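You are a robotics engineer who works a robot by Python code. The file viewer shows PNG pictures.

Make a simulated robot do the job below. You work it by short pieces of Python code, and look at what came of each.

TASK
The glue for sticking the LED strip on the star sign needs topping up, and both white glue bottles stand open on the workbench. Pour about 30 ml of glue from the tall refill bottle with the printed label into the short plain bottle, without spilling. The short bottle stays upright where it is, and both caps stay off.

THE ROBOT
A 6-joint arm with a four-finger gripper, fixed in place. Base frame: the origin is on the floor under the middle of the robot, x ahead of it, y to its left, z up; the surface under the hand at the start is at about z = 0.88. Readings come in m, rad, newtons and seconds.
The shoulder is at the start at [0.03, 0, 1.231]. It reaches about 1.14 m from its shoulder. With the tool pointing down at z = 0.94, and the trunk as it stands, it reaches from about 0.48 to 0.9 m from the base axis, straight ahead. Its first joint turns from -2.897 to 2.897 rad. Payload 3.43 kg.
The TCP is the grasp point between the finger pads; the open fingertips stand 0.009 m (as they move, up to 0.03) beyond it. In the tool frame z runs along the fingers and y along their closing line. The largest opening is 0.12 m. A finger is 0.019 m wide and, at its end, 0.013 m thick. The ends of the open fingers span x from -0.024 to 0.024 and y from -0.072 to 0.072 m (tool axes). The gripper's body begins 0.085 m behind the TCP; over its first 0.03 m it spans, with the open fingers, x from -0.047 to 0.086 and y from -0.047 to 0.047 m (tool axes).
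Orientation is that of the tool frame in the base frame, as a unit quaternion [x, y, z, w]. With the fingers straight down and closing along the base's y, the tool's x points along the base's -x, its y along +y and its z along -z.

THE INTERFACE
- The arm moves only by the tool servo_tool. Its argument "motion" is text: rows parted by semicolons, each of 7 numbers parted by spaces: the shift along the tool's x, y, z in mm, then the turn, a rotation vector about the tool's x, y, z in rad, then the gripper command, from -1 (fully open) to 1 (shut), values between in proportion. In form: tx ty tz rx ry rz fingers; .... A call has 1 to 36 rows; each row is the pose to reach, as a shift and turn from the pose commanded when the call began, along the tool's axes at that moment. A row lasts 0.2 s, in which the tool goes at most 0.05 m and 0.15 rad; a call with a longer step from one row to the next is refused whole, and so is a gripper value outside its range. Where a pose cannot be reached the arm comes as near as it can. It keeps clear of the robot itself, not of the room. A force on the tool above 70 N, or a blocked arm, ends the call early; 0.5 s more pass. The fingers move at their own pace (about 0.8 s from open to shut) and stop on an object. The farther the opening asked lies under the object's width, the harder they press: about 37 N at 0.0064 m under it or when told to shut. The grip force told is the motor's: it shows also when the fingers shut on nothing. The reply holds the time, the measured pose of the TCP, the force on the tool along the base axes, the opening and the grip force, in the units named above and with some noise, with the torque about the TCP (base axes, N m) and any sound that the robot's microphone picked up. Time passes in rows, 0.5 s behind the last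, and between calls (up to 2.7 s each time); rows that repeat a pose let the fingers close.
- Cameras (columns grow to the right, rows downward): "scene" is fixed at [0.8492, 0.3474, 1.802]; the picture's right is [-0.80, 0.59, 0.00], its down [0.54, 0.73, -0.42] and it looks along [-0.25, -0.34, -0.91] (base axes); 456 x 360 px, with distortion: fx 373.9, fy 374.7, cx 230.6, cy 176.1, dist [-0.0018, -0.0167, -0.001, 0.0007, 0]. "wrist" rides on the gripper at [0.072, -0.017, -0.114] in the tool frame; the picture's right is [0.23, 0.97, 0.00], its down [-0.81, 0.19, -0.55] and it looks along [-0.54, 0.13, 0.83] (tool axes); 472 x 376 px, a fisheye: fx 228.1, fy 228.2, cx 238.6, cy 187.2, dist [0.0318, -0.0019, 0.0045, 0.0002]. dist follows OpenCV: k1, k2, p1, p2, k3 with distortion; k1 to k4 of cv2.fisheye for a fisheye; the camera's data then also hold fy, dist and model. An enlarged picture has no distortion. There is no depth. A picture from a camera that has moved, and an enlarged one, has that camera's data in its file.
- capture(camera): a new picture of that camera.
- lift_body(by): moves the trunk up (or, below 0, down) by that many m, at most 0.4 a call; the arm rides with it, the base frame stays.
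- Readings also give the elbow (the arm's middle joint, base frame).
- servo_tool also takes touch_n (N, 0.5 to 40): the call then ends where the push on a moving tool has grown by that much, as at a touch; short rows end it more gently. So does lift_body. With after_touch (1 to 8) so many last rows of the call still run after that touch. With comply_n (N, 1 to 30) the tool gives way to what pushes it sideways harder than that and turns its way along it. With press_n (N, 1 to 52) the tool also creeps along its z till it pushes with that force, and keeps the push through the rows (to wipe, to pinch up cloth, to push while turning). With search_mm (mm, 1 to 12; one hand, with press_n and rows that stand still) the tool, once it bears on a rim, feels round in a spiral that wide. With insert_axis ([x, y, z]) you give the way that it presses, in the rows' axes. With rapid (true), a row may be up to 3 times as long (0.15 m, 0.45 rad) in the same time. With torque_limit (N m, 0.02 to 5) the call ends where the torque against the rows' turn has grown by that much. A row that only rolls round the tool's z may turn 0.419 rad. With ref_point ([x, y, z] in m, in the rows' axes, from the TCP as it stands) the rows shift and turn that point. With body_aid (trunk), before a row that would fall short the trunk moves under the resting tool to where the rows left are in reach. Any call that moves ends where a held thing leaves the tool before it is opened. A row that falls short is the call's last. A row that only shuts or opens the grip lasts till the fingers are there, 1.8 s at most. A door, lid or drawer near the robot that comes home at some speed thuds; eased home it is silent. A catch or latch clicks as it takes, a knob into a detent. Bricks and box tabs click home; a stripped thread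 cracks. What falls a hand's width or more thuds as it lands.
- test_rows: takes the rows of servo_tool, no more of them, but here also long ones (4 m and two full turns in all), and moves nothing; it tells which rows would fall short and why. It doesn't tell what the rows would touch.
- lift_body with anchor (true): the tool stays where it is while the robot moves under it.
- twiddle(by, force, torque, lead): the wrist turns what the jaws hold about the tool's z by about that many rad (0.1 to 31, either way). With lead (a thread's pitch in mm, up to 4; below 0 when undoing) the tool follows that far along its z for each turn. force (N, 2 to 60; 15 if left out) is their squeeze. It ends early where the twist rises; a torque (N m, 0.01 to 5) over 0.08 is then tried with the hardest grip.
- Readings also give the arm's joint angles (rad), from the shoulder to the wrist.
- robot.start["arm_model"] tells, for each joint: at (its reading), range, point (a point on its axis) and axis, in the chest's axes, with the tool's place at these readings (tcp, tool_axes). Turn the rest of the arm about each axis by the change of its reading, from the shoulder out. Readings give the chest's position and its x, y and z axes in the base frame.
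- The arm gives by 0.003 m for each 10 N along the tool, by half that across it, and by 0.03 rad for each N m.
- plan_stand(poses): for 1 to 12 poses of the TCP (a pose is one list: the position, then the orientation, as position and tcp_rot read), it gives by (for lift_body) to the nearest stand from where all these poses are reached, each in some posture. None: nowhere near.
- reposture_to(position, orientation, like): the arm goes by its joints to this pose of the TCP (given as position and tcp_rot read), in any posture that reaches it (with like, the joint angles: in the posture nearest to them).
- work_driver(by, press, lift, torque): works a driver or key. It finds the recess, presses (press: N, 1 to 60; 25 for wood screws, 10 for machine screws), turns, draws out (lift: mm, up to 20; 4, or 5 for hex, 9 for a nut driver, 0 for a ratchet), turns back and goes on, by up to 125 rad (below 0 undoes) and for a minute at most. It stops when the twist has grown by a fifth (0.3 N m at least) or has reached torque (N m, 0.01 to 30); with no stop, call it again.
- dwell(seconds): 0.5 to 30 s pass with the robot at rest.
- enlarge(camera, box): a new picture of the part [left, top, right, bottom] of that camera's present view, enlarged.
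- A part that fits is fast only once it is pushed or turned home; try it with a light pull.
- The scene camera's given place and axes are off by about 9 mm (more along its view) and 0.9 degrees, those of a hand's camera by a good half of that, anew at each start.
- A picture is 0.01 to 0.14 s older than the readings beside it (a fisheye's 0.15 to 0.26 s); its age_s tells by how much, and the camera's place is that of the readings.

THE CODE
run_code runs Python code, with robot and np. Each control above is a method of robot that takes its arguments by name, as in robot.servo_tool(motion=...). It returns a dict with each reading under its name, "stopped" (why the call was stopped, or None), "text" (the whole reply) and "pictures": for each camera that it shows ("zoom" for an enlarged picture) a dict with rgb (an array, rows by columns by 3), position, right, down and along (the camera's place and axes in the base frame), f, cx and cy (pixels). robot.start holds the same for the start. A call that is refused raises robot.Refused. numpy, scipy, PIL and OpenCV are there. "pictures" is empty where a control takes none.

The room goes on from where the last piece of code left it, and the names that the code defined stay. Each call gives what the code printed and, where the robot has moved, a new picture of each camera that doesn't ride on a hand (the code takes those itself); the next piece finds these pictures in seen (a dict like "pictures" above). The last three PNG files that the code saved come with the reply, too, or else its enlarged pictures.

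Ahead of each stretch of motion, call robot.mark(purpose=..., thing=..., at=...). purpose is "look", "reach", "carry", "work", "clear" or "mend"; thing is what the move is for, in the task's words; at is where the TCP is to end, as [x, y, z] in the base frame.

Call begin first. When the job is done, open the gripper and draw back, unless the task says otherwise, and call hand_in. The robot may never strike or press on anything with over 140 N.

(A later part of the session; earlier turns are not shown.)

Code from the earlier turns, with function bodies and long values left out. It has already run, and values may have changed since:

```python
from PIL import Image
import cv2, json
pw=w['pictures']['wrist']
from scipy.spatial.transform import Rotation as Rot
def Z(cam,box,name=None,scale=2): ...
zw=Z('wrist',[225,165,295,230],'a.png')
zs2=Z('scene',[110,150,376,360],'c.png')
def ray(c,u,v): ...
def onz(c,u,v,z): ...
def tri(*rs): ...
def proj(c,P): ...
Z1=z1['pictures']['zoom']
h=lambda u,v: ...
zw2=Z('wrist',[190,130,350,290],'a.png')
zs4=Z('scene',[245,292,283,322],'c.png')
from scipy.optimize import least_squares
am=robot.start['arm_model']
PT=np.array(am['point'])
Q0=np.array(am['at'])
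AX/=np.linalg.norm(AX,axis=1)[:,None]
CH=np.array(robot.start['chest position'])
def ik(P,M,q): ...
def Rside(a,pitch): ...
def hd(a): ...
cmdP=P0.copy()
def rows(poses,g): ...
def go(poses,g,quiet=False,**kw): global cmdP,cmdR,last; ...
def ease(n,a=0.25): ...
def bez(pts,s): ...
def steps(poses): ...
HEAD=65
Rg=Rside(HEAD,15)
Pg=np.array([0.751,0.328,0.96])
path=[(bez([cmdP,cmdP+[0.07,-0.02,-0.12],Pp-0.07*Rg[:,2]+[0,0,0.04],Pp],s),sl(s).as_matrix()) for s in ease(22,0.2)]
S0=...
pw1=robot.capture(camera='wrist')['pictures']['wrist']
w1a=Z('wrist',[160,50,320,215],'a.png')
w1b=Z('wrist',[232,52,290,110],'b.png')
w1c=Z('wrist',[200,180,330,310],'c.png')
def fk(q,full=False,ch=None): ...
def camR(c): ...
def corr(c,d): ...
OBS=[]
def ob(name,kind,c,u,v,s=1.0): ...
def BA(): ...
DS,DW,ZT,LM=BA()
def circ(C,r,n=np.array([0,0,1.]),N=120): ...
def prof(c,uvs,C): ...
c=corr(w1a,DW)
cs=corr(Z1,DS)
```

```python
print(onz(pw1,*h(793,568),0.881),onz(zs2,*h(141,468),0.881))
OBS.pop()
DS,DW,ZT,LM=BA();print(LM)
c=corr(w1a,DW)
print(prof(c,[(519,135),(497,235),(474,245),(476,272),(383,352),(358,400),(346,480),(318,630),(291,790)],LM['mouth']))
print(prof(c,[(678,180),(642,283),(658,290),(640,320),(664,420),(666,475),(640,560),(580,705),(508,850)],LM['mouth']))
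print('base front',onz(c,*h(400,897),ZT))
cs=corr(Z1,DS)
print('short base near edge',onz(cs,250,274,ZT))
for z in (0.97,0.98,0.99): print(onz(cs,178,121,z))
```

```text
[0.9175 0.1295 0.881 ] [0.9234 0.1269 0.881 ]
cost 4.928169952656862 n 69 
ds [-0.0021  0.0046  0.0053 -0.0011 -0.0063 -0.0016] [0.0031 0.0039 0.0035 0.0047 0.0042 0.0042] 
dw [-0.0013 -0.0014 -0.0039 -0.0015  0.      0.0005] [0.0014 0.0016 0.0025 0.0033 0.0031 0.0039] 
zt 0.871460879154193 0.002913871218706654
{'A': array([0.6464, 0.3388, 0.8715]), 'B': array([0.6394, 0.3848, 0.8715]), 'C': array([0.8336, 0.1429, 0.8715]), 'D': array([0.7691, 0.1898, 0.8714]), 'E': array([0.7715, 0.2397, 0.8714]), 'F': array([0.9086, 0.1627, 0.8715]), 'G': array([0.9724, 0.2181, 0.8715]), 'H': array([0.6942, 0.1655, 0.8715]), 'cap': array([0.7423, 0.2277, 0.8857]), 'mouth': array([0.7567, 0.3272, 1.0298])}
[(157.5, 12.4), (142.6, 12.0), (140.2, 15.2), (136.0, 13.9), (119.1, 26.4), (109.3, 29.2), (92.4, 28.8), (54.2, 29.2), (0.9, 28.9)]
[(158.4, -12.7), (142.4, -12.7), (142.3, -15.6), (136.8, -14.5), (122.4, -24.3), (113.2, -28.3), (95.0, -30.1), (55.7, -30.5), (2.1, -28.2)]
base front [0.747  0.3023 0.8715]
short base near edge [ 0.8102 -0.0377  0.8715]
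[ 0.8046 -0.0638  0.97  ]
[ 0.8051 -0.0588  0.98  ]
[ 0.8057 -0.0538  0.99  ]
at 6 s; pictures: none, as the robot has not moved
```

```python
zz=np.array([0.002,0.105,0.112,0.120,0.137,0.141,0.158]);rr=np.array([0.0285,0.0285,0.0276,0.0245,0.013,0.0113,0.0113])
g_=np.mgrid[-0.029:0.029:0.0005,0.002:0.158:0.0005];Xg,Zg=g_[0]+0.00025,g_[1]+0.00025
Wg=2*np.sqrt(np.clip(np.interp(Zg,zz,rr)**2-Xg**2,0,None))*0.0005**2*1e6
def cap(th,head=0):
    t=np.radians(th);hgt=(Zg-0.158)*np.cos(t)-(Xg-0.0113)*np.sin(t);return Wg[hgt<head].sum()
print([(t,round(cap(t))) for t in range(40,106,5)],Wg.sum())
Bxy=np.array([0.7567,0.3272]);Pg=np.r_[Bxy-0.003*hd(HEAD)[:2],0.942]
q,c=ik(Pg,Rg,last['joint angles']);print(q,c)
for ap in (25,35,45,65):
    qq=q.copy()
    for th in (0,30,60,75,90,105):
        Rt=Rot.from_rotvec(-hd(ap)*np.radians(th)).as_matrix()
        P=np.array([0.805,-0.064,0.995+(0.1 if th<40 else 0)])-Rt@np.array([0,0,0.088])
        qq,c=ik(P,Rt@Rside(ap,15),qq);print(ap,th,P,qq.round(2),round(c,6),fk(qq,True)[2][5])
path=[(cmdP+(Pg-cmdP)*s+np.array([0,0,-0.012])*s*(1-s),Rg) for s in ease(9,0.35)]
print(robot.test_rows(motion=rows(path,-1))['text'])
```

```text
[(40, 322), (45, 321), (50, 318), (55, 313), (60, 306), (65, 294), (70, 276), (75, 245), (80, 193), (85, 135), (90, 77), (95, 31), (100, 8), (105, 1)] 325.32379461379287
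[-0.1772  1.2543  0.      2.7667  1.2515  0.9818  1.7539] 2.2743826802062824e-29
25 0 [ 0.805 -0.064  1.007] [0.28 1.06 0.   2.82 1.18 0.76 1.86] 0.0 [ 0.5923 -0.1632  1.0698]
25 30 [ 0.8236 -0.1039  1.0188] [0.3  1.06 0.   2.8  1.18 0.64 1.35] 0.0 [ 0.5976 -0.1746  1.0732]
25 60 [ 0.8372 -0.1331  0.951 ] [0.31 1.28 0.   2.87 1.31 0.53 0.74] 0.0 [ 0.6015 -0.1829  0.9824]
25 75 [ 0.8409 -0.141   0.9722] [0.31 1.26 0.   2.87 1.43 0.5  0.38] 0.0 [ 0.6025 -0.1852  0.9884]
25 90 [ 0.8422 -0.1438  0.995 ] [0.31 1.25 0.   2.86 1.57 0.49 0.  ] 0.0 [ 0.6029 -0.1859  0.9949]
25 105 [ 0.8409 -0.141   1.0178] [ 0.31  1.23  0.    2.85  1.71  0.5  -0.37] 0.0 [ 0.6025 -0.1851  1.0014]
35 0 [ 0.805 -0.064  1.007] [0.33 1.09 0.   2.75 1.25 0.96 1.76] 0.0 [ 0.6127 -0.1987  1.0698]
35 30 [ 0.8302 -0.1     1.0188] [0.34 1.09 0.   2.72 1.26 0.84 1.24] 0.0 [ 0.6199 -0.2089  1.0732]
35 60 [ 0.8487 -0.1264  0.951 ] [0.35 1.3  0.   2.79 1.37 0.74 0.65] 0.0 [ 0.6252 -0.2164  0.9824]
35 75 [ 0.8538 -0.1336  0.9722] [0.35 1.29 0.   2.78 1.46 0.71 0.33] 0.0 [ 0.6266 -0.2185  0.9884]
35 90 [ 0.8555 -0.1361  0.995 ] [0.35 1.28 0.   2.77 1.57 0.7  0.  ] 0.0 [ 0.6271 -0.2192  0.9949]
35 105 [ 0.8538 -0.1336  1.0178] [ 0.35  1.26  0.    2.77  1.67  0.71 -0.33] 0.0 [ 0.6266 -0.2185  1.0014]
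45 0 [ 0.805 -0.064  1.007] [0.36 1.13 0.   2.67 1.28 1.16 1.69] 0.0 [ 0.639  -0.23    1.0698]
45 30 [ 0.8361 -0.0951  1.0188] [0.37 1.13 0.   2.64 1.3  1.04 1.17] 0.0 [ 0.6479 -0.2389  1.0732]
45 60 [ 0.8589 -0.1179  0.951 ] [0.37 1.34 0.   2.7  1.41 0.94 0.61] 0.0 [ 0.6544 -0.2453  0.9824]
45 75 [ 0.8651 -0.1241  0.9722] [0.38 1.33 0.   2.69 1.48 0.91 0.31] 0.0 [ 0.6562 -0.2471  0.9884]
45 90 [ 0.8672 -0.1262  0.995 ] [0.38 1.31 0.   2.68 1.57 0.9  0.  ] 0.0 [ 0.6568 -0.2477  0.9949]
45 105 [ 0.8651 -0.1241  1.0178] [ 0.38  1.3   0.    2.68  1.65  0.91 -0.3 ] 0.0 [ 0.6562 -0.2471  1.0014]
65 0 [ 0.805 -0.064  1.007] [0.39 1.23 0.   2.47 1.31 1.52 1.58] 0.0 [ 0.7058 -0.2767  1.0698]
65 30 [ 0.8449 -0.0826  1.0188] [0.39 1.24 0.   2.44 1.34 1.4  1.07] 0.0 [ 0.7172 -0.282   1.0732]
65 60 [ 0.8741 -0.0962  0.951 ] [0.39 1.45 0.   2.47 1.43 1.3  0.55] 0.0 [ 0.7255 -0.2859  0.9824]
65 75 [ 0.882  -0.0999  0.9722] [0.39 1.44 0.   2.46 1.5  1.27 0.28] 0.0 [ 0.7278 -0.287   0.9884]
65 90 [ 0.8848 -0.1012  0.995 ] [0.39 1.43 0.   2.46 1.57 1.26 0.  ] 0.0 [ 0.7285 -0.2873  0.9949]
65 105 [ 0.882  -0.0999  1.0178] [ 0.39  1.41  0.    2.46  1.64  1.27 -0.27] 0.0 [ 0.7278 -0.287   1.0014]
every row is in reach
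at 6 s; pictures: scene
```

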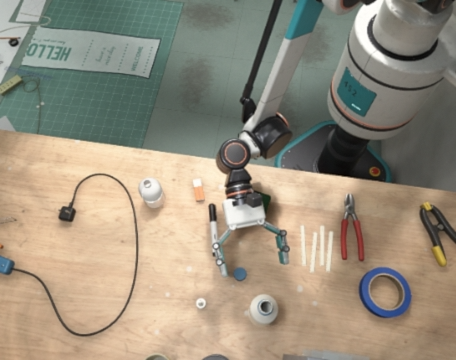

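```python
d=robot.dwell(seconds=1.5);print(d['text']);F_empty=np.array(d.get('mean force',d['ft_force']))
cmdP=np.array(d['position'])
ss=ease(9,0.35)
path=[(cmdP+(Pg-cmdP)*s+np.array([0,0,-0.012])*s*(1-s),Rg) for s in ss]
robot.mark(purpose='reach',thing='tall refill bottle',at=Pg.tolist())
gs=list(-1+0.6*ss)
r=go(path+[path[-1]]*3,gs+[-0.15,0.14,0.14])
pw2=robot.capture(camera='wrist')['pictures']['wrist']
Image.fromarray(pw2['rgb']).resize((944,752),Image.BICUBIC).save('a.png')
s2=Z('scene',[205,245,315,335],'b.png')
```

```text
clock: 7.2
position: [0.7117, 0.2429, 0.9875]
tcp_rot: [0.668, 0.427, 0.514, -0.327]
ft_force: [0.5, -0.3, -0.3]
mean force: [0.02, 0.19, 0.13]
moment: [-0.01, 0.03, 0.0]
width: 0.1194
gripper_force: 0.1
joint angles: [-0.051, 1.096, 0.0, 2.852, 1.281, 1.103, 1.698]
elbow: [0.4029, 0.018, 1.4196]
trunk travel left (down, up): [-0.217, 0.323]
chest position: [0.0047, 0.0017, 1.231]
chest axes: [[1.0, 0.0, -0.0037], [0.0, 1.0, -0.001], [0.0037, 0.001, 1.0]]
clock: 11.0
position: [0.7551, 0.3259, 0.9418]
tcp_rot: [0.669, 0.425, 0.515, -0.328]
ft_force: [-0.1, 0.0, 0.3]
mean force: [-0.1, 0.15, 0.24]
moment: [0.01, -0.08, 0.02]
width: 0.0562
gripper_force: 22.0
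joint angles: [-0.176, 1.241, 0.0, 2.772, 1.262, 0.981, 1.745]
elbow: [0.4177, 0.0708, 1.364]
joints allow a turn about the tool's z of: [1.222, -4.712]
trunk travel left (down, up): [-0.217, 0.323]
chest position: [0.0046, 0.0018, 1.2302]
chest axes: [[1.0, 0.0, -0.004], [0.0, 1.0, -0.0015], [0.004, 0.0015, 1.0]]
err mm [-0.3321  1.4189 -0.2   ] rot [ 0.0039 -0.0006 -0.0017]
at 11 s; pictures: scene, a.png, b.png
```

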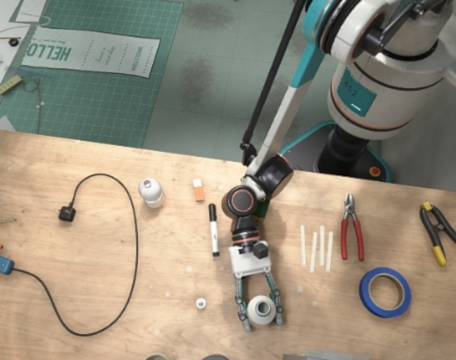

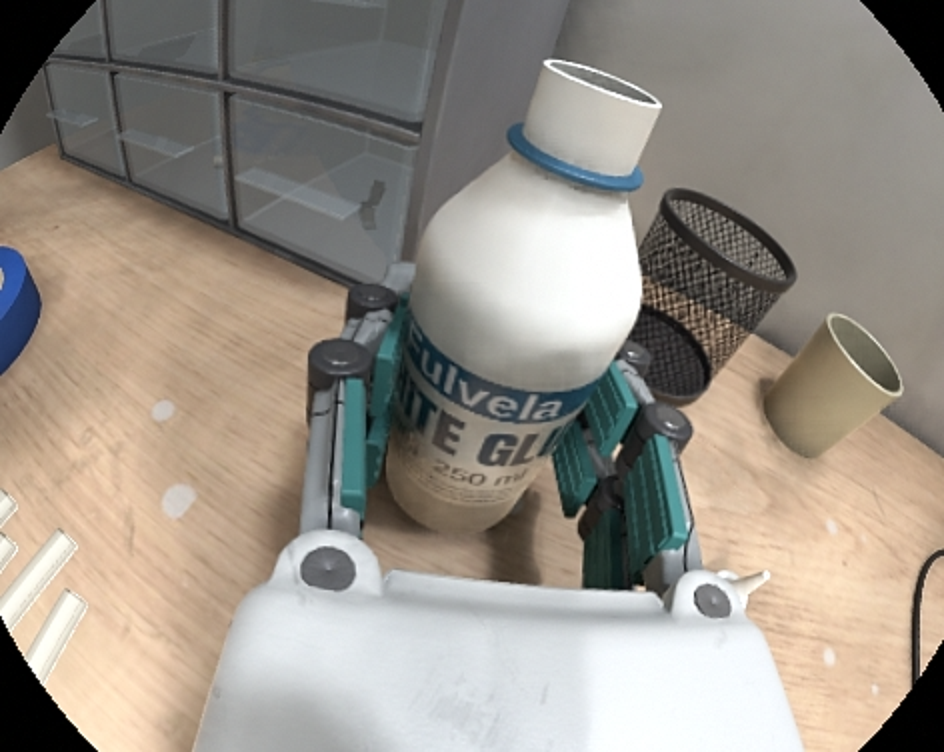

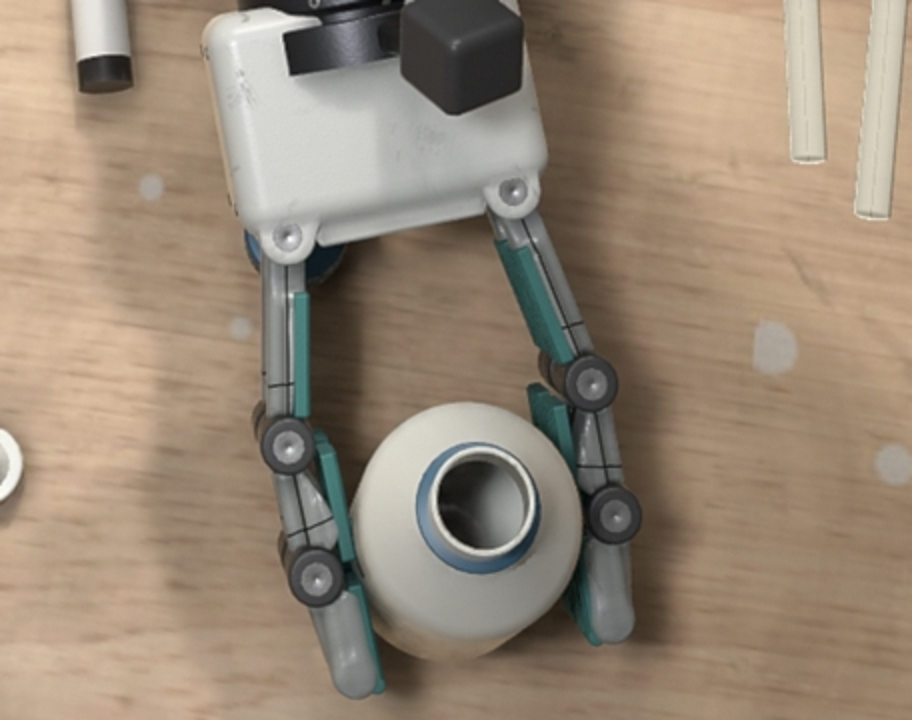

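```python
T2=(np.array(last['position']),Rot.from_quat(last['tcp_rot']).as_matrix())
w2a=Z('wrist',[250,15,345,105],'a.png')
w2b=Z('wrist',[45,190,125,270],'b.png')
im=Image.fromarray(S0[1]['rgb']);im.resize((912,720),Image.BICUBIC).save('c.png')
s2m=Z('scene',[245,292,283,322])
for n in 'ABFG':print(n,proj(corr(pw2,DW),LM[n])*2+.5)
```

```text
A [183.21   495.0566]
B [168.3193 406.7094]
F [832.4143 654.3382]
G [834.7253 525.5879]
at 11 s; pictures: a.png, b.png, c.png
```

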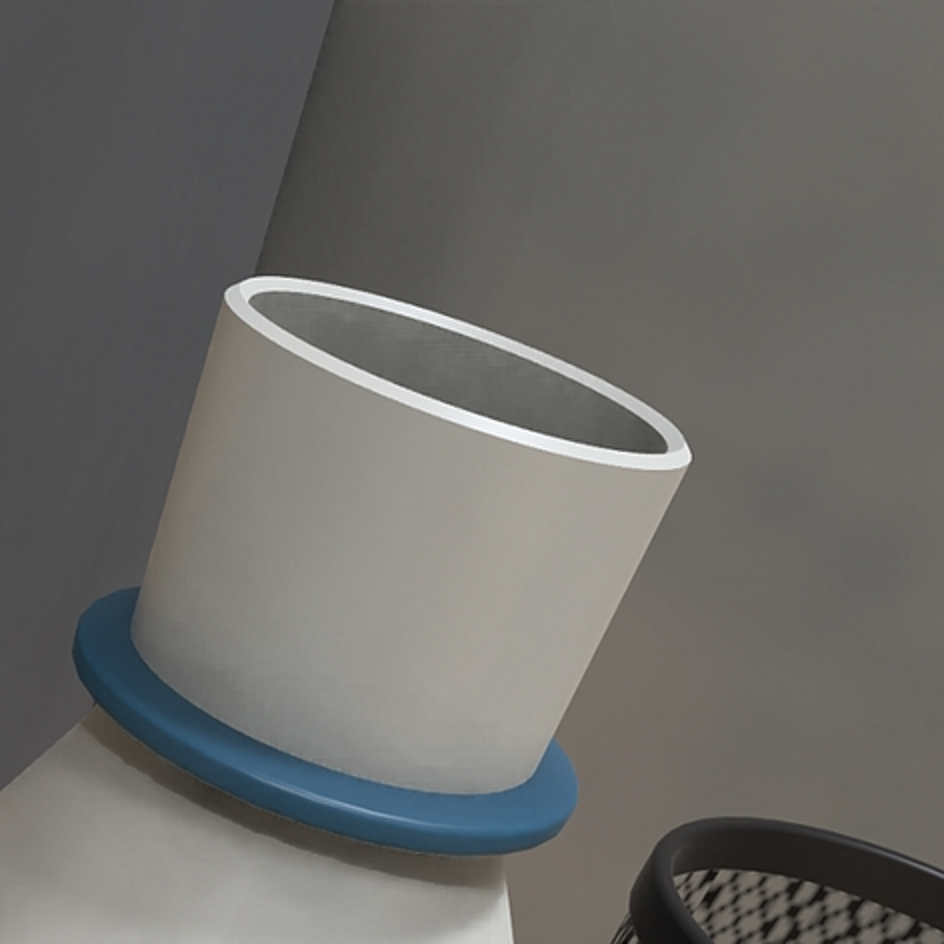

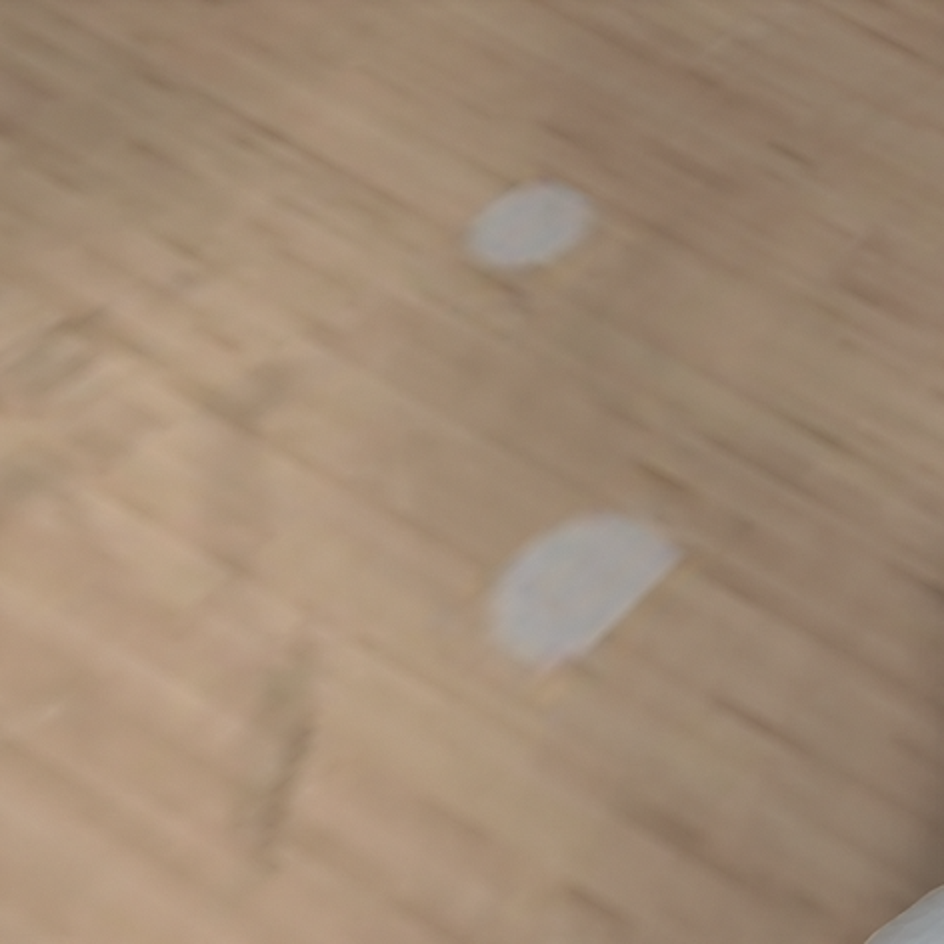

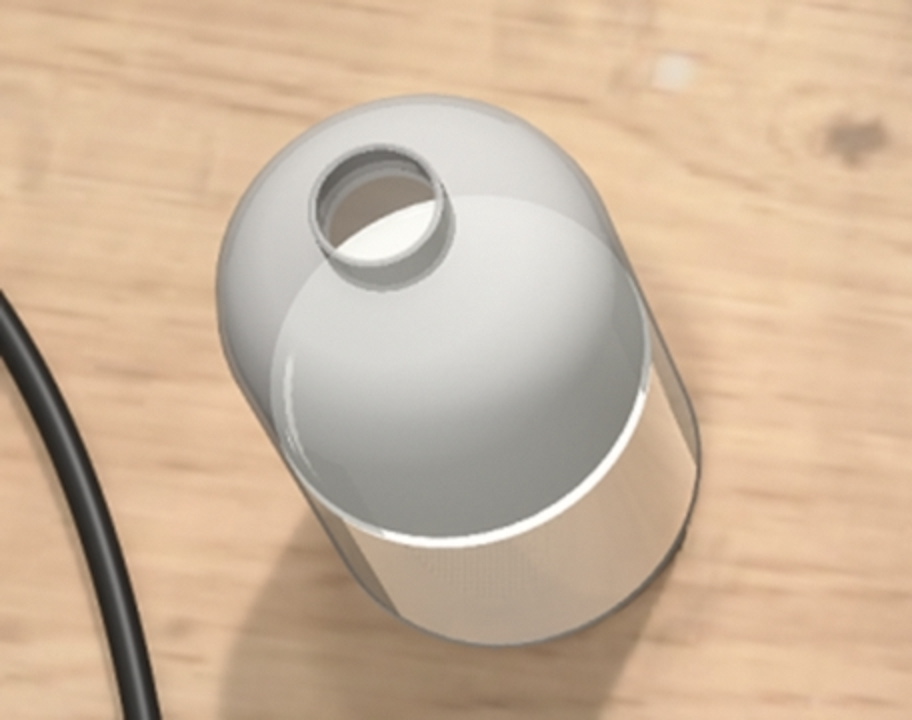

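```python
ob('A','w',w2b,583,590,6);ob('B','w',w2b,530,226,4);ob('F','w',pw2,829,656.5,0.7);ob('G','w',pw2,832,526,0.7)
DS,DW,ZT,LM=BA();print(LM)
def cres(c,uvs,C,r,n=np.array([0,0,1.])):
    pp=proj(c,circ(C,r,n,721));out=[]
    for uv in uvs:
        p=np.array(h(*uv));i=np.argmin(np.linalg.norm(pp[:-1]-p,axis=1));t=pp[i+1]-pp[i];t/=np.linalg.norm(t);e=p-pp[i]
        out.append(t[0]*e[1]-t[1]*e[0])
    return np.array(out)
SM=[(308,208),(377,143),(446,200),(378,268),(328,162),(425,158),(425,250),(327,252)]
SL=[(271,390),(303,487),(360,535),(440,548),(540,523),(620,450),(652,360),(625,265),(560,213),(480,195),(400,208),(340,245),(290,312)]
SB=[(400,620),(500,647),(600,620),(678,540),(702,450),(360,587)]
def fit_short():
    c=corr(S0[1],DS)
    f=lambda x:np.r_[cres(c,SM,[x[0],x[1],x[2]],x[3]),cres(c,SL,[x[0],x[1],x[4]],x[5]),cres(c,SB,[x[0],x[1],ZT+0.001],x[6])]
    s=least_squares(f,[0.805,-0.064,0.97,0.009,0.91,0.026,0.027],x_scale=0.001,diff_step=1e-5);print(s.x,s.fun.round(1));return s.x
XS=fit_short()
WM=[(224,296),(262,275),(340,284),(450,315),(560,360),(650,410),(691,457),(650,470),(560,457),(450,422),(340,374),(260,328)]
c=corr(w2a,DW)
for rm in (0.0122,0.0125):
    s=least_squares(lambda x:cres(c,WM,x,rm),LM['mouth'],x_scale=0.001,diff_step=1e-5);print(rm,s.x,s.fun.round(1),T2[1].T@(s.x-T2[0]))
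c=corr(w1b,DW)
s=least_squares(lambda x:cres(c,[(291,250),(370,206),(480,220),(600,270),(700,365),(620,404),(500,386),(380,336)],np.r_[LM['mouth'][:2],x[1]],x[0]),[0.0125,1.03],x_scale=0.001,diff_step=1e-5);print(s.x,s.fun)
Image.fromarray(np.hstack([zs4['rgb'],s2m['rgb']])).save('a.png')
```

```text
cost 10.86555087179282 n 77 
ds [-0.0004  0.0044  0.0081 -0.0021 -0.0083 -0.0076] [0.0029 0.0037 0.0032 0.0042 0.0037 0.0031] 
dw [-0.0028 -0.0034 -0.003  -0.0043  0.0042 -0.0032] [0.0012 0.0013 0.0025 0.003  0.0024 0.0031] 
zt 0.8725867996654901 0.0021266748238240704
{'A': array([0.6451, 0.3384, 0.8726]), 'B': array([0.6378, 0.3841, 0.8726]), 'C': array([0.8328, 0.1446, 0.8726]), 'D': array([0.7686, 0.1911, 0.8726]), 'E': array([0.7708, 0.2407, 0.8726]), 'F': array([0.9072, 0.1646, 0.8726]), 'G': array([0.9707, 0.2204, 0.8726]), 'H': array([0.6939, 0.1663, 0.8726]), 'cap': array([0.7415, 0.2287, 0.8876]), 'mouth': array([0.7551, 0.3275, 1.0304])}
[ 0.8058 -0.0622  0.9701  0.0092  0.9122  0.0269  0.0277] [-0.6  0.   0.4 -0.5  1.  -0.2  1.3 -1.2 -0.6  1.   2.5 -0.1 -1.  -1.7
 -0.   0.7 -0.2 -0.2  0.7 -0.  -1.2 -0.2  0.2  0.4 -0.6  0.1  0.2]
0.0122 [0.7564 0.3234 1.0301] [-1.5 -0.1  1.9  2.5  1.7  0.3 -1.7  1.4  2.9  2.2  0.7 -0.8] [ 0.085   0.0021 -0.0242]
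0.0125 [0.7578 0.3252 1.0298] [-1.5 -0.1  1.9  2.5  1.7  0.3 -1.7  1.4  2.9  2.2  0.7 -0.8] [ 0.0853  0.0027 -0.0219]
[0.0126 1.0304] [-1.6633 -0.219   1.3752 -0.2621  0.495   0.6284  1.0629  0.1203]
at 11 s; pictures: a.png
```

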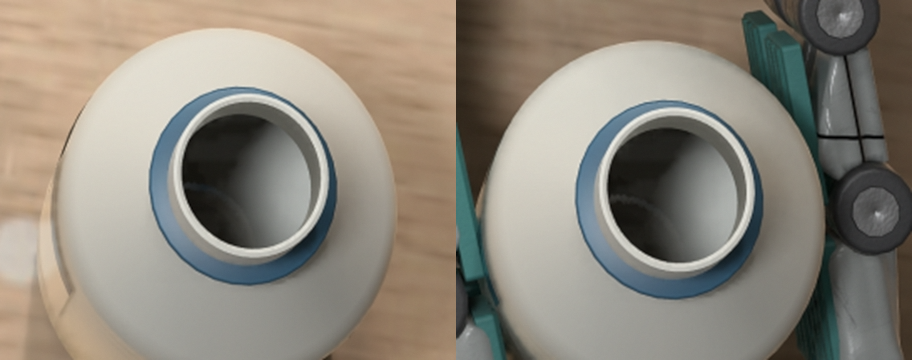

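```python
Mt=np.array([0.0855,0.001,-0.021]);At=T2[1].T@np.array([0,0,1.]);print(At)
At=Rg.T@np.array([0,0,1.])
RM=0.0126
Lt=Mt+np.array([0,-0.012,0])
AP=45
def Rp(th,ap=None):
    ap=AP if ap is None else ap
    return Rot.from_rotvec(-hd(ap)*np.radians(th)).as_matrix()@Rside(ap,15)
def lip_pose(L,th):
    M=Rp(th);return (np.array(L)-M@Lt,M)
U=hd(AP+90);Hh=hd(AP);EZ=np.array([0,0,1.])
def box(x,y,z,n=(8,8,10)):
    return np.stack(np.meshgrid(np.linspace(*x,n[0]),np.linspace(*y,n[1]),np.linspace(*z,n[2])),-1).reshape(-1,3)
hand=np.vstack([box((-.047,.09),(-.052,.052),(-.16,-.085)),box((-.06,.06),(-.06,.06),(-.30,-.16)),box((-.026,.026),(-.05,.05),(-.085,.035))])
def bottle_pts():
    hs=np.r_[np.linspace(0,0.137,35),0.1385,0.141,0.143,0.148,0.153,0.158]
    rs=np.interp(hs,[0,0.105,0.112,0.120,0.137,0.1385,0.141,0.143,0.158],[0.0297,0.0297,0.0288,0.0256,0.0142,0.0155,0.0155,0.0126,0.0126])
    return np.vstack([circ(Mt+At*(a-0.158),b,At,37) for a,b in zip(hs,rs)])
def dshort(P):
    hz=np.linspace(ZT,XS[2],60);hr=np.interp(XS[2]-hz,[0,0.009,0.016,0.024,0.032,0.1],[0.0093,0.0093,0.019,0.026,0.028,0.028])
    rho=np.hypot(P[:,0]-XS[0],P[:,1]-XS[1])
    return np.hypot(np.clip(rho[:,None]-hr,0,None),P[:,2:3]-hz).min()
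def clear(P,M):
    H=hand@M.T+P;B=bottle_pts()@M.T+P
    return np.array([dshort(H),dshort(B),H[:,2].min()-ZT,B[:,2].min()-ZT])
cmdP=T2[0].copy()
S=XS[:3].copy()
Pe,Me=lip_pose(S-0.03*U+0.05*EZ,50)
sm=lambda x:(lambda t:t*t*(3-2*t))(np.clip(x,0,1))
ctrl=[cmdP,cmdP+[0,0,0.17],np.array([0.80,0.15,1.10]),np.array([0.90,-0.05,1.13]),Pe+[0.015,-0.02,0.13],Pe]
sg=np.linspace(0,1,400);pp=np.array([bez(ctrl,s) for s in sg]);al=np.r_[0,np.cumsum(np.linalg.norm(np.diff(pp,axis=0),axis=1))];al/=al[-1]
path=[]
for e in ease(30,0.3):
    s=np.interp(e,al,sg)
    path.append((bez(ctrl,s),Rp(50*sm((len(path)+1-15)/15),HEAD+(AP-HEAD)*sm((s-0.1)/0.6))))
print(steps(path))
for P,M in path:print(P,clear(P,M))
print(robot.test_rows(motion=rows(path,0.14))['text'])
```

```text
[ 0.9669 -0.0011 -0.2551]
(np.float64(0.030744256489980717), 0.08713717895142054)
[0.7551 0.3259 0.9421] [ 0.1263  0.3348  0.0354 -0.0004]
[0.7551 0.3259 0.9443] [0.1267 0.3347 0.0375 0.0017]
[0.7551 0.3257 0.9498] [0.1278 0.3346 0.0431 0.0073]
[0.7553 0.325  0.96  ] [0.1298 0.3339 0.0532 0.0174]
[0.7559 0.3228 0.9752] [0.133  0.3315 0.0685 0.0326]
[0.7575 0.3171 0.995 ] [0.1377 0.3257 0.0882 0.0524]
[0.7608 0.3058 1.0173] [0.1423 0.3143 0.1105 0.0747]
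[0.7663 0.2877 1.0387] [0.1438 0.2972 0.1319 0.0961]
[0.7736 0.2642 1.0565] [0.1423 0.2757 0.1497 0.1139]
[0.7821 0.238  1.0701] [0.1383 0.2523 0.1633 0.1275]
[0.7912 0.2105 1.0803] [0.132  0.2277 0.1735 0.1377]
[0.8006 0.1823 1.088 ] [0.1244 0.2032 0.1813 0.1455]
[0.8102 0.1537 1.0938] [0.1176 0.1792 0.1871 0.1513]
[0.8198 0.1248 1.0981] [0.1154 0.1563 0.1913 0.1555]
[0.8294 0.0957 1.1009] [0.1153 0.1352 0.1942 0.1584]
[0.8389 0.0665 1.1025] [0.1109 0.1137 0.1952 0.1596]
[0.8481 0.0372 1.1027] [0.1103 0.094  0.1939 0.159 ]
[0.857  0.0078 1.1014] [0.1076 0.0789 0.1903 0.1565]
[ 0.8654 -0.0217  1.0982] [0.1015 0.0688 0.1842 0.1521]
[ 0.8729 -0.0509  1.0925] [0.0929 0.0647 0.1754 0.1453]
[ 0.8793 -0.0794  1.0832] [0.0801 0.0695 0.1629 0.1352]
[ 0.8836 -0.1056  1.0684] [0.0703 0.0785 0.1451 0.1202]
[ 0.885  -0.1253  1.0479] [0.067  0.0854 0.1219 0.1   ]
[ 0.884  -0.1357  1.0251] [0.0614 0.0825 0.0969 0.0781]
[ 0.8821 -0.1391  1.005 ] [0.0504 0.0714 0.075  0.0593]
[ 0.8804 -0.1393  0.9898] [0.0399 0.0594 0.0585 0.0456]
[ 0.8793 -0.1385  0.9797] [0.0311 0.0513 0.0477 0.0373]
[ 0.8786 -0.1378  0.9743] [0.0274 0.0456 0.0418 0.0333]
[ 0.8784 -0.1375  0.9722] [0.0262 0.0429 0.0395 0.0323]
[ 0.8784 -0.1374  0.9719] [0.026  0.0423 0.0391 0.0324]
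every row is in reach
at 11 s; pictures: scene
```

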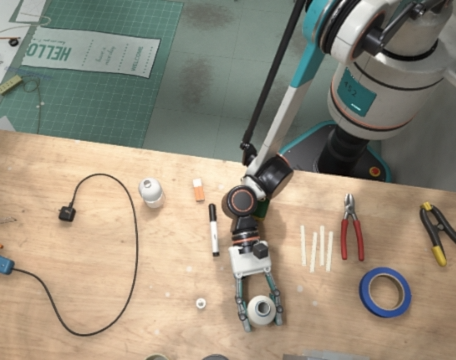

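```python
ctrl=[cmdP,cmdP+[0,0,0.15],np.array([0.80,0.15,1.08]),np.array([0.90,-0.05,1.11]),Pe+[0.015,-0.02,0.11],Pe]
pp=np.array([bez(ctrl,s) for s in sg]);al=np.r_[0,np.cumsum(np.linalg.norm(np.diff(pp,axis=0),axis=1))];al/=al[-1]
path=[]
for e in ease(28,0.3):
    s=np.interp(e,al,sg)
    path.append((bez(ctrl,s),Rp(50*sm((len(path)+1-13)/15),HEAD+(AP-HEAD)*sm((s-0.1)/0.6))))
cl=np.array([clear(*p) for p in path[5:]]).min(0);print(cl,steps(path));assert cl.min()>0.02
G=0.14
robot.mark(purpose='carry',thing='tall refill bottle',at=Pe.tolist())
r=go(path,G)
d=robot.dwell(seconds=2);print(d['text']);F_full=np.array(d['mean force'])
T3=(np.array(d['position']),Rot.from_quat(d['tcp_rot']).as_matrix())
pw3=robot.capture(camera='wrist')['pictures']['wrist']
Image.fromarray(pw3['rgb']).resize((944,752),Image.BICUBIC).save('a.png')
s3=Z('scene',[100,150,176,210],'b.png')
```

```text
[0.026  0.0423 0.0391 0.0324] (np.float64(0.03155692003002502), 0.08713717895142054)
clock: 17.4
position: [0.8792, -0.1383, 0.9713]
tcp_rot: [0.568, 0.51, 0.639, 0.098]
ft_force: [-0.9, -0.8, -2.0]
moment: [0.01, 0.01, 0.01]
width: 0.0562
gripper_force: 22.0
joint angles: [0.396, 1.297, 0.0, 2.601, 1.377, 0.986, 0.792]
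elbow: [0.3992, -0.1528, 1.345]
joints allow a turn about the tool's z of: [2.094, -3.665]
trunk travel left (down, up): [-0.217, 0.323]
chest position: [0.0061, -0.002, 1.23]
chest axes: [[1.0, 0.0, -0.0043], [0.0, 1.0, 0.0007], [0.0043, -0.0007, 1.0]]
err mm [ 0.8349 -0.8649 -0.6473] rot [ 0.0058  0.0018 -0.0045]
clock: 19.4
position: [0.8791, -0.1385, 0.9714]
tcp_rot: [0.568, 0.51, 0.639, 0.098]
ft_force: [-1.1, 0.1, -2.2]
mean force: [-0.09, 0.05, -2.13]
moment: [0.01, 0.02, 0.02]
width: 0.0562
gripper_force: 21.4
joint angles: [0.396, 1.297, 0.0, 2.601, 1.377, 0.988, 0.791]
elbow: [0.4005, -0.1549, 1.3439]
trunk travel left (down, up): [-0.217, 0.323]
chest position: [0.0061, -0.0021, 1.23]
chest axes: [[1.0, 0.0, -0.0043], [0.0, 1.0, 0.0008], [0.0043, -0.0008, 1.0]]
at 19 s; pictures: scene, a.png, b.png
```

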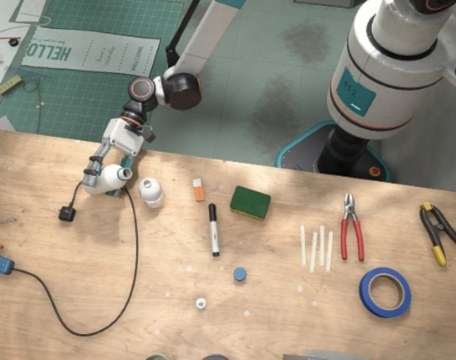

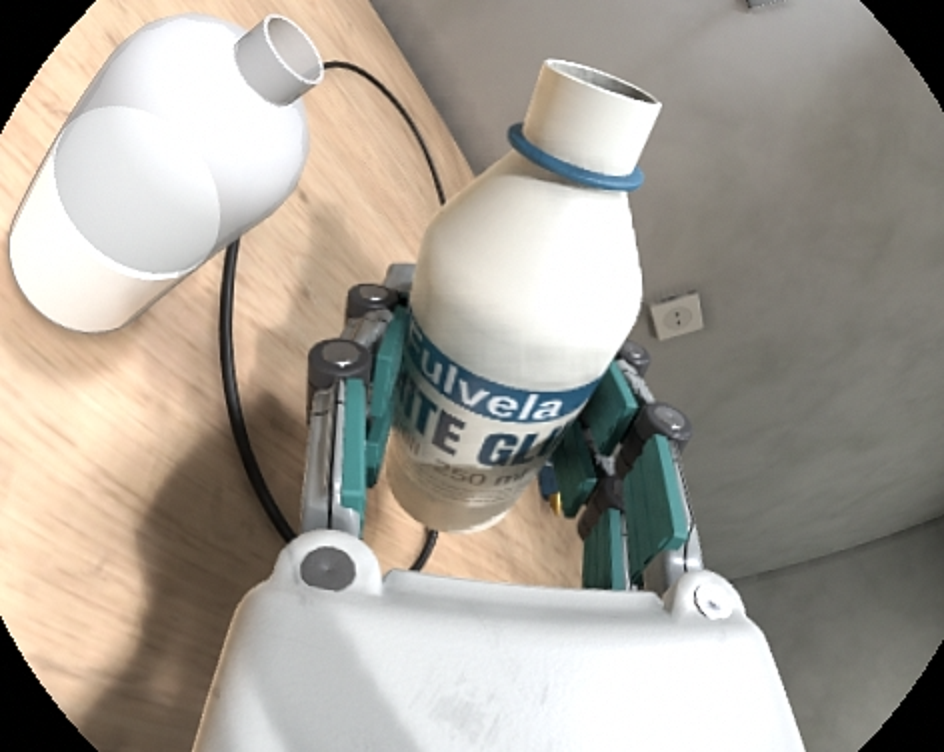

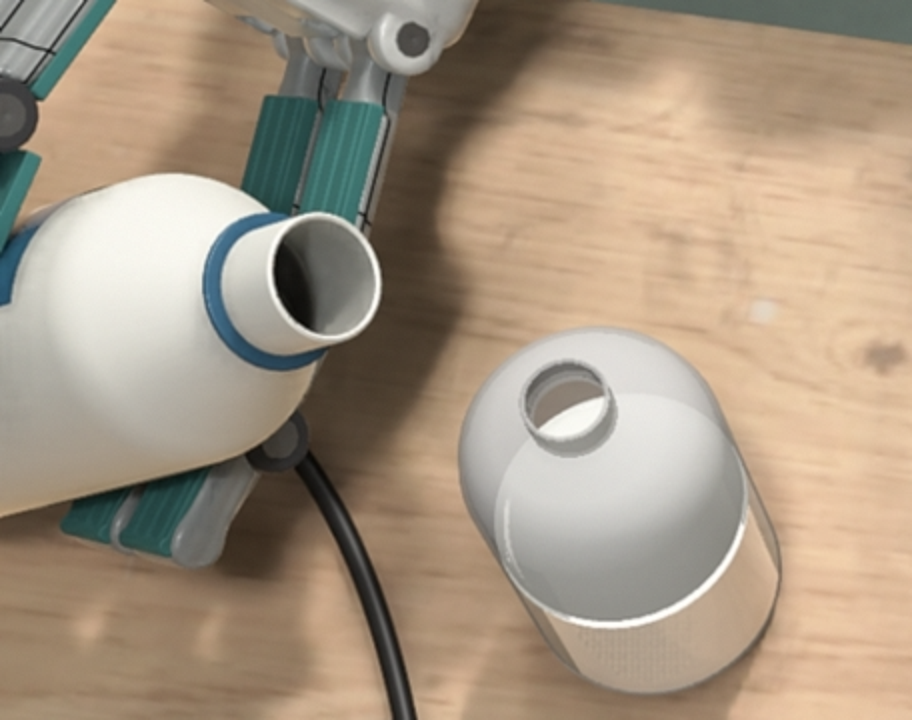

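```python
w3a=Z('wrist',[108,0,172,62],'a.png')
w3b=Z('wrist',[0,0,170,170],'b.png')
s3b=Z('scene',[116,162,156,194],'c.png')
w3c=Z('wrist',[250,15,345,105])
print(np.abs(w3c['cx']-w2a['cx']),w3c['f'],w2a['f'])
```

```text
0.0 756.4 756.4
at 19 s; pictures: a.png, b.png, c.png
```

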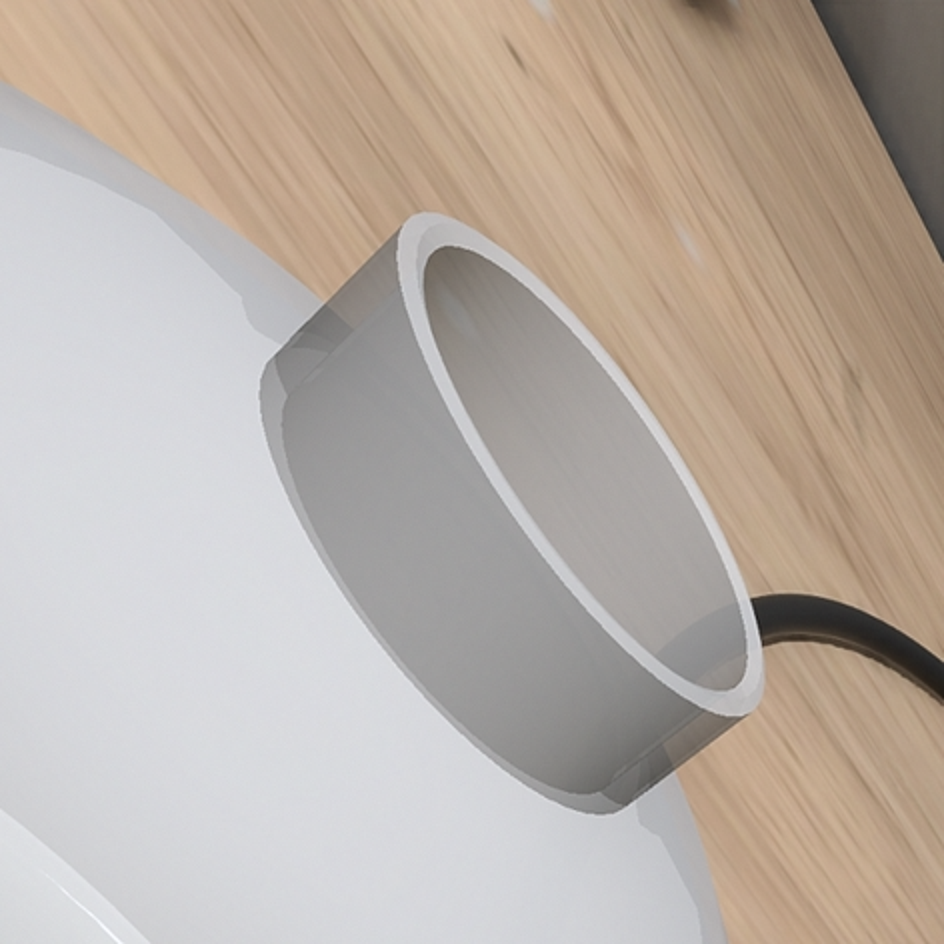

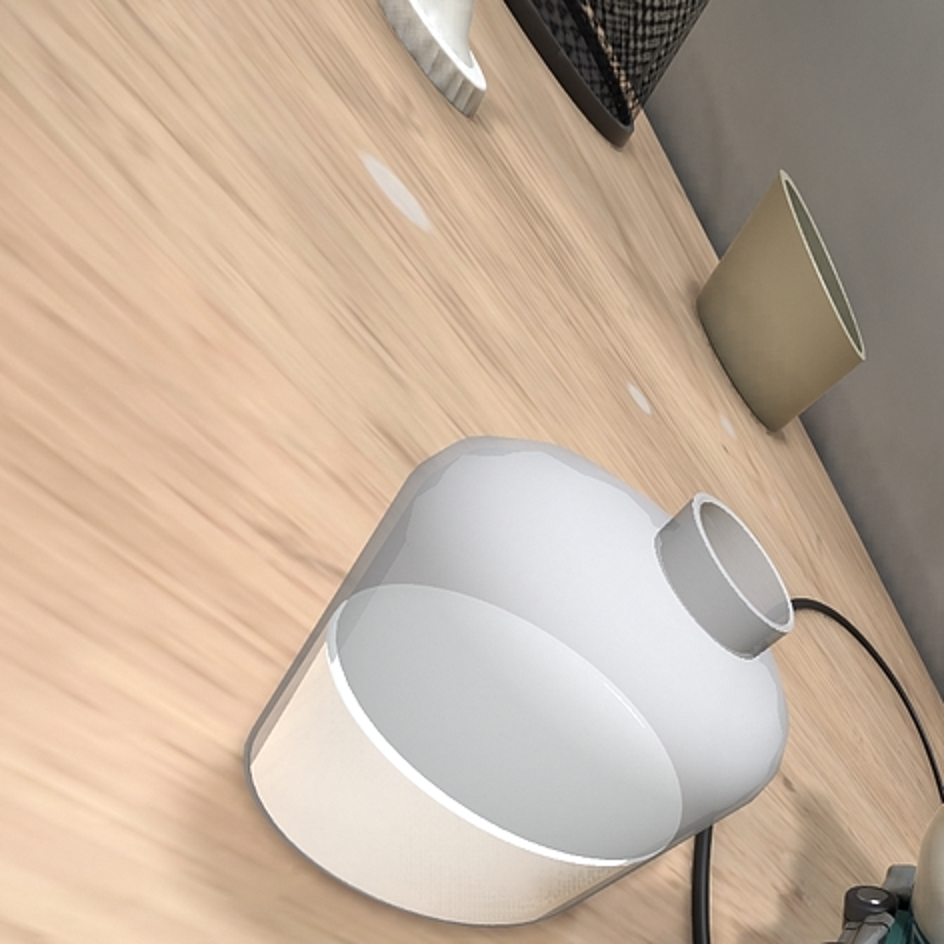

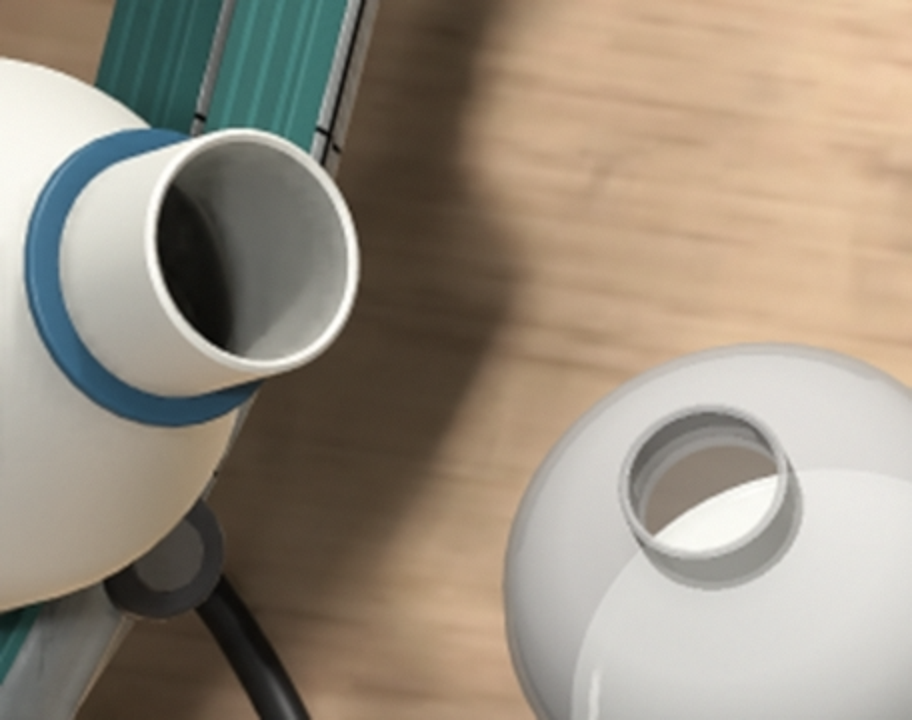

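```python
def cres(c,uvs,C,r,n=EZ):
    # Sampson distance (px) to the projected circle; c is a pinhole (enlarged) picture
    a=np.cross(n,[0.3,0.9,0.1]);a/=np.linalg.norm(a);b=np.cross(n,a)
    K=np.array([[c['f'],0,c['cx']],[0,c['f'],c['cy']],[0,0,1]]);M=camR(c).T
    Hm=K@M@np.stack([a*r,b*r,np.array(C)-c['position']],1);Hi=np.linalg.inv(Hm);Q=Hi.T@np.diag([1,1,-1.])@Hi
    p=np.c_[(np.array(uvs,float)+.5)/2-.5,np.ones(len(uvs))];g=p@Q
    return (g*p).sum(1)/(2*np.hypot(g[:,0],g[:,1]))
W_SMo=[(397,250),(427,211),(480,232),(560,298),(650,413),(720,533),(765,670),(735,717),(670,693),(580,613),(500,502),(430,378)]
W_SMi=[(424,285),(448,245),(500,266),(580,342),(660,450),(725,570),(748,655),(722,691),(660,662),(580,583),(500,470),(445,365)]
W_SL=[(326,645),(345,600),(410,583),(500,602),(590,657),(660,738),(682,805),(660,852),(600,866),(520,850),(430,795),(360,722)]
W_SB=[(244,760),(262,812),(320,868),(400,908),(480,926),(540,920)]
S_TM=[(143,230),(165,165),(240,127),(310,155),(350,212),(360,268),(335,338),(262,372),(200,350),(160,298)]
S_SM=[(619,488),(645,430),(708,403),(765,424),(791,474),(765,535),(700,561),(645,541)]
ob('C','w',w3b,397,193,3);ob('F','w',w3b,639,399,1.5);ob('G','w',w3b,728,426,1.5)
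def poseid(c): return tuple(np.round(c['position'],2))
def hc(c,e):
    o=dict(c);Rm=Rot.from_rotvec(e[3:]).as_matrix();o['position']=c['position']+e[:3]
    for k in('right','down','along'):o[k]=Rm@c[k]
    return o
def near(c,refs): return int(np.argmin([np.linalg.norm(np.array(c['position'])-r_['position']) for r_ in refs]))
names=sorted({o[0] for o in OBS});REF=[pw,pw1,pw2,pw3]
def f(x,ret=False):
    ds,dw,zt=x[:6],x[6:12],x[12];xs=x[13:21];mt=x[21:24];rm=x[24];E=x[25:49].reshape(4,6);L=dict(zip(names,x[49:].reshape(-1,3)))
    cw=lambda c:hc(corr(c,dw),E[near(c,REF)]);cs=lambda c:corr(c,ds)
    res=[ds[:3]/[0.005,0.005,0.008],ds[3:]/0.009,dw[:3]/0.003,dw[3:]/0.005,[(zt-0.878)/0.006],(E/[.001,.001,.001,.002,.002,.002]).ravel(),[mt[1]/0.0015]]
    for n,k,c,uv,s in OBS: res.append((proj(cs(c) if k=='s' else cw(c),L[n])-uv)/s)
    res.append([(L[n][2]-zt)/0.0002 for n in names if len(n)==1])
    Rm=Rot.from_rotvec(E[3,3:]).as_matrix();C3=pw3['position']+E[3,:3]+Rm@(T3[0]+T3[1]@mt-pw3['position']);N3=Rm@T3[1]@At
    ex=[cres(cs(S0[1]),SM,xs[:3],xs[3]),cres(cs(s3b),S_SM,xs[:3],xs[3]),cres(cs(S0[1]),SL,[*xs[:2],xs[4]],xs[5]),cres(cs(S0[1]),SB,[*xs[:2],zt+0.001],xs[6])/2,
        cres(cw(w3a),W_SMo,xs[:3],xs[3])/2,cres(cw(w3a),W_SMi,xs[:3],xs[7])/2,cres(cw(w3b),W_SL,[*xs[:2],xs[4]],xs[5]),cres(cw(w3b),W_SB,[*xs[:2],zt+0.001],xs[6])/2,
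        cres(cw(w3c),WM,C3,rm,N3)/2,cres(cs(s3b),S_TM,C3,rm,N3)]
    if ret: return ex,C3
    return np.concatenate(res+ex)
x0=np.r_[DS,DW,ZT,XS,0.008,Mt,0.0126,np.zeros(24),np.ravel([LM[n] for n in names])]
s=least_squares(f,x0,x_scale=0.003);x=s.x;sd=np.sqrt(np.diag(np.linalg.inv(s.jac.T@s.jac)))
print(s.cost,len(s.fun));print('ds',x[:6],'dw',x[6:12],'zt',x[12]);print('xs',x[13:21],sd[13:21]);print('mt',x[21:25],sd[21:25]);print(x[25:49].reshape(4,6))
ex,C3=f(x,True)
for e in ex:print(e.round(1))
print('tall mouth - short mouth (U,H,Z)',[(C3-x[13:16])@v for v in(U,Hh,EZ)])
print(dict(zip(names,x[49:].reshape(-1,3)))['mouth'])
XB=x.copy()
Image.fromarray(np.hstack([w2a['rgb'],w3c['rgb']])).save('a.png')
```

```text
3124.452261466072 207
ds [ 0.0033  0.0213  0.0003  0.023  -0.0127 -0.0051] dw [-0.0015 -0.0009 -0.0077  0.0001 -0.001  -0.0068] zt 0.8757367344945739
xs [ 0.804  -0.0674  0.9723  0.0094  0.9199  0.0269  0.0264  0.0118] [0.0017 0.0012 0.0014 0.0001 0.0015 0.0001 0.0003 0.0002]
mt [ 0.0869 -0.0003 -0.0216  0.0128] [0.0012 0.0009 0.0016 0.0001]
[[-0.0002 -0.0002 -0.     -0.0016  0.0002 -0.0003]
 [-0.0005 -0.0004 -0.0004 -0.0006  0.0004 -0.    ]
 [ 0.0002 -0.0001  0.0012  0.0003  0.0001 -0.0026]
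 [ 0.0001 -0.     -0.0004 -0.0026 -0.001   0.0019]]
[ 1.4  2.  -2.  -2.5  3.6 -0.2 -1.5 -1.3]
[ 1.5  3.   2.3 -1.4 -2.8 -2.7 -2.3 -1.8]
[-1.9  1.5  4.5  3.2  2.9  1.8  2.2  1.4 -0.4 -0.9 -0.4 -1.4 -2.9]
[ 0.1 -0.6 -0.5 -0.   2.   1.1]
[ 12.7  19.7  21.9  23.   22.3  21.   18.3  12.2   1.8 -16.1 -18.9  -4.7]
[  4.7  13.4  16.8  18.   17.6  16.2  13.5   6.8  -4.5 -17.2 -17.6  -6.7]
[-2.9 -1.8  0.1  2.7  2.8  1.5  1.3  1.1  0.   0.5 -2.  -3.9]
[ 0.6 -1.  -1.5 -1.3 -0.2  0.7]
[-2.5 -2.4 -0.1  0.7  0.7  0.9  5.4  3.6  3.5  2.8  1.5 -0.1]
[-1.2 -2.3 -1.8 -0.5  0.3  0.9  0.9  0.8  0.4 -1.5]
tall mouth - short mouth (U,H,Z) [np.float64(-0.0347086303522833), np.float64(0.004681223164723763), np.float64(0.056318029565603944)]
[0.7549 0.3268 1.0311]
at 19 s; pictures: a.png
```

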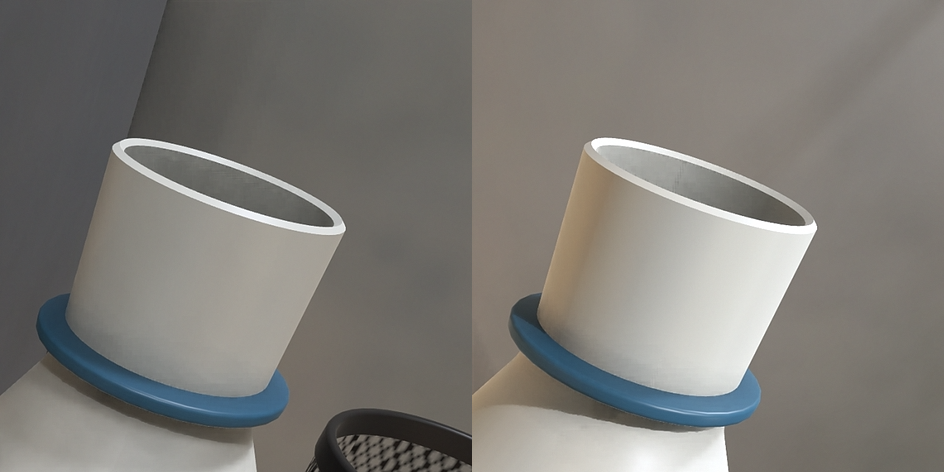

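```python
cres_true=cres
def cres(c,uvs,C,r,n=EZ):
    if len(uvs)<8: return cres_true(c,uvs,C,r,n)
    p=(np.array(uvs,np.float32)+.5)/2-.5;(cx,cy),(a,b),_=cv2.fitEllipse(p)
    u=np.cross(n,[0.3,0.9,0.1]);u/=np.linalg.norm(u);v=np.cross(n,u)
    K=np.array([[c['f'],0,c['cx']],[0,c['f'],c['cy']],[0,0,1]])
    Hm=K@camR(c).T@np.stack([u*r,v*r,np.array(C)-c['position']],1);D=Hm@np.diag([1,1,-1.])@Hm.T;D/=-D[2,2]
    m=-D[:2,2];Sg=D[:2,:2]+np.outer(m,m)
    return np.r_[m-[cx,cy],np.sqrt(np.linalg.eigvalsh(Sg)[-1])-max(a,b)/2]*2
s=least_squares(f,x0,x_scale=0.003);print(s.cost)
cres=cres_true
s=least_squares(f,s.x,x_scale=0.003);x=s.x;sd=np.sqrt(np.diag(np.linalg.inv(s.jac.T@s.jac)))
print(s.cost,len(s.fun));print('ds',x[:6],'dw',x[6:12],'zt',x[12]);print('xs',x[13:21]*1000,sd[13:21]*1000);print('mt',x[21:25],sd[21:25]);print(x[25:49].reshape(4,6))
ex,C3=f(x,True)
for e in ex:print(e.round(1))
print('tall mouth - short mouth (U,H,Z)',[(C3-x[13:16])@v for v in(U,Hh,EZ)])
print(dict(zip(names,x[49:].reshape(-1,3)))['mouth'])
XB=x.copy()
```

```text
15.960026517304673
42.25118265329595 207
ds [-0.0013  0.0009  0.0025 -0.0006 -0.0069 -0.0074] dw [-0.0032 -0.0042 -0.0078 -0.0056  0.0032 -0.0022] zt 0.8763597700822516
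xs [804.1455 -63.4502 977.8269   9.1415 919.953   26.9749  26.6834   7.9758] [1.6396 1.1778 1.4012 0.0539 1.52   0.1038 0.2652 0.0747]
mt [ 0.0884 -0.0006 -0.0211  0.0126] [0.0012 0.0009 0.0016 0.0001]
[[-0.     -0.0003  0.0002 -0.0005 -0.0002  0.    ]
 [-0.     -0.0003 -0.     -0.0002 -0.     -0.0001]
 [ 0.0008  0.0003  0.0008  0.0002 -0.0009 -0.0007]
 [-0.0008  0.0003 -0.001   0.0005 -0.0006  0.0011]]
[-0.2  0.1  0.5 -0.1  1.2 -0.2  1.5 -0.7]
[-0.4 -0.   0.  -1.2  0.3  1.1  0.4 -1. ]
[-1.   0.6  2.2 -0.4 -1.2 -1.9 -0.2  0.7 -0.2 -0.2  0.6 -0.2 -1.5]
[ 0.1 -0.9 -1.1 -0.9  0.9  1.1]
[-0.8 -0.4 -0.1  0.7  0.2 -0.  -0.1 -0.4  0.6  1.3  0.3  0.2]
[-0.2  0.5  0.3 -0.2 -0.5 -0.1  0.4  0.3 -0.1 -0.4 -0.7 -0.5]
[ 0.5 -0.3 -0.4  1.6  1.5 -0.2 -0.6  0.2  0.6  2.1  0.5 -0.6]
[ 1.3 -0.  -0.7 -0.8 -0.2  0.2]
[ 0.5  0.8  1.4  1.6  1.1  0.4 -0.7  0.7  1.4  1.1  0.5  0. ]
[ 0.6  0.3 -0.3 -0.4 -0.3 -0.1 -0.3 -0.4  0.  -0.8]
tall mouth - short mouth (U,H,Z) [np.float64(-0.035553771112546456), np.float64(0.0022532482563846633), np.float64(0.05102611231413412)]
[0.7535 0.3259 1.0338]
at 19 s; pictures: none, as the robot has not moved
```

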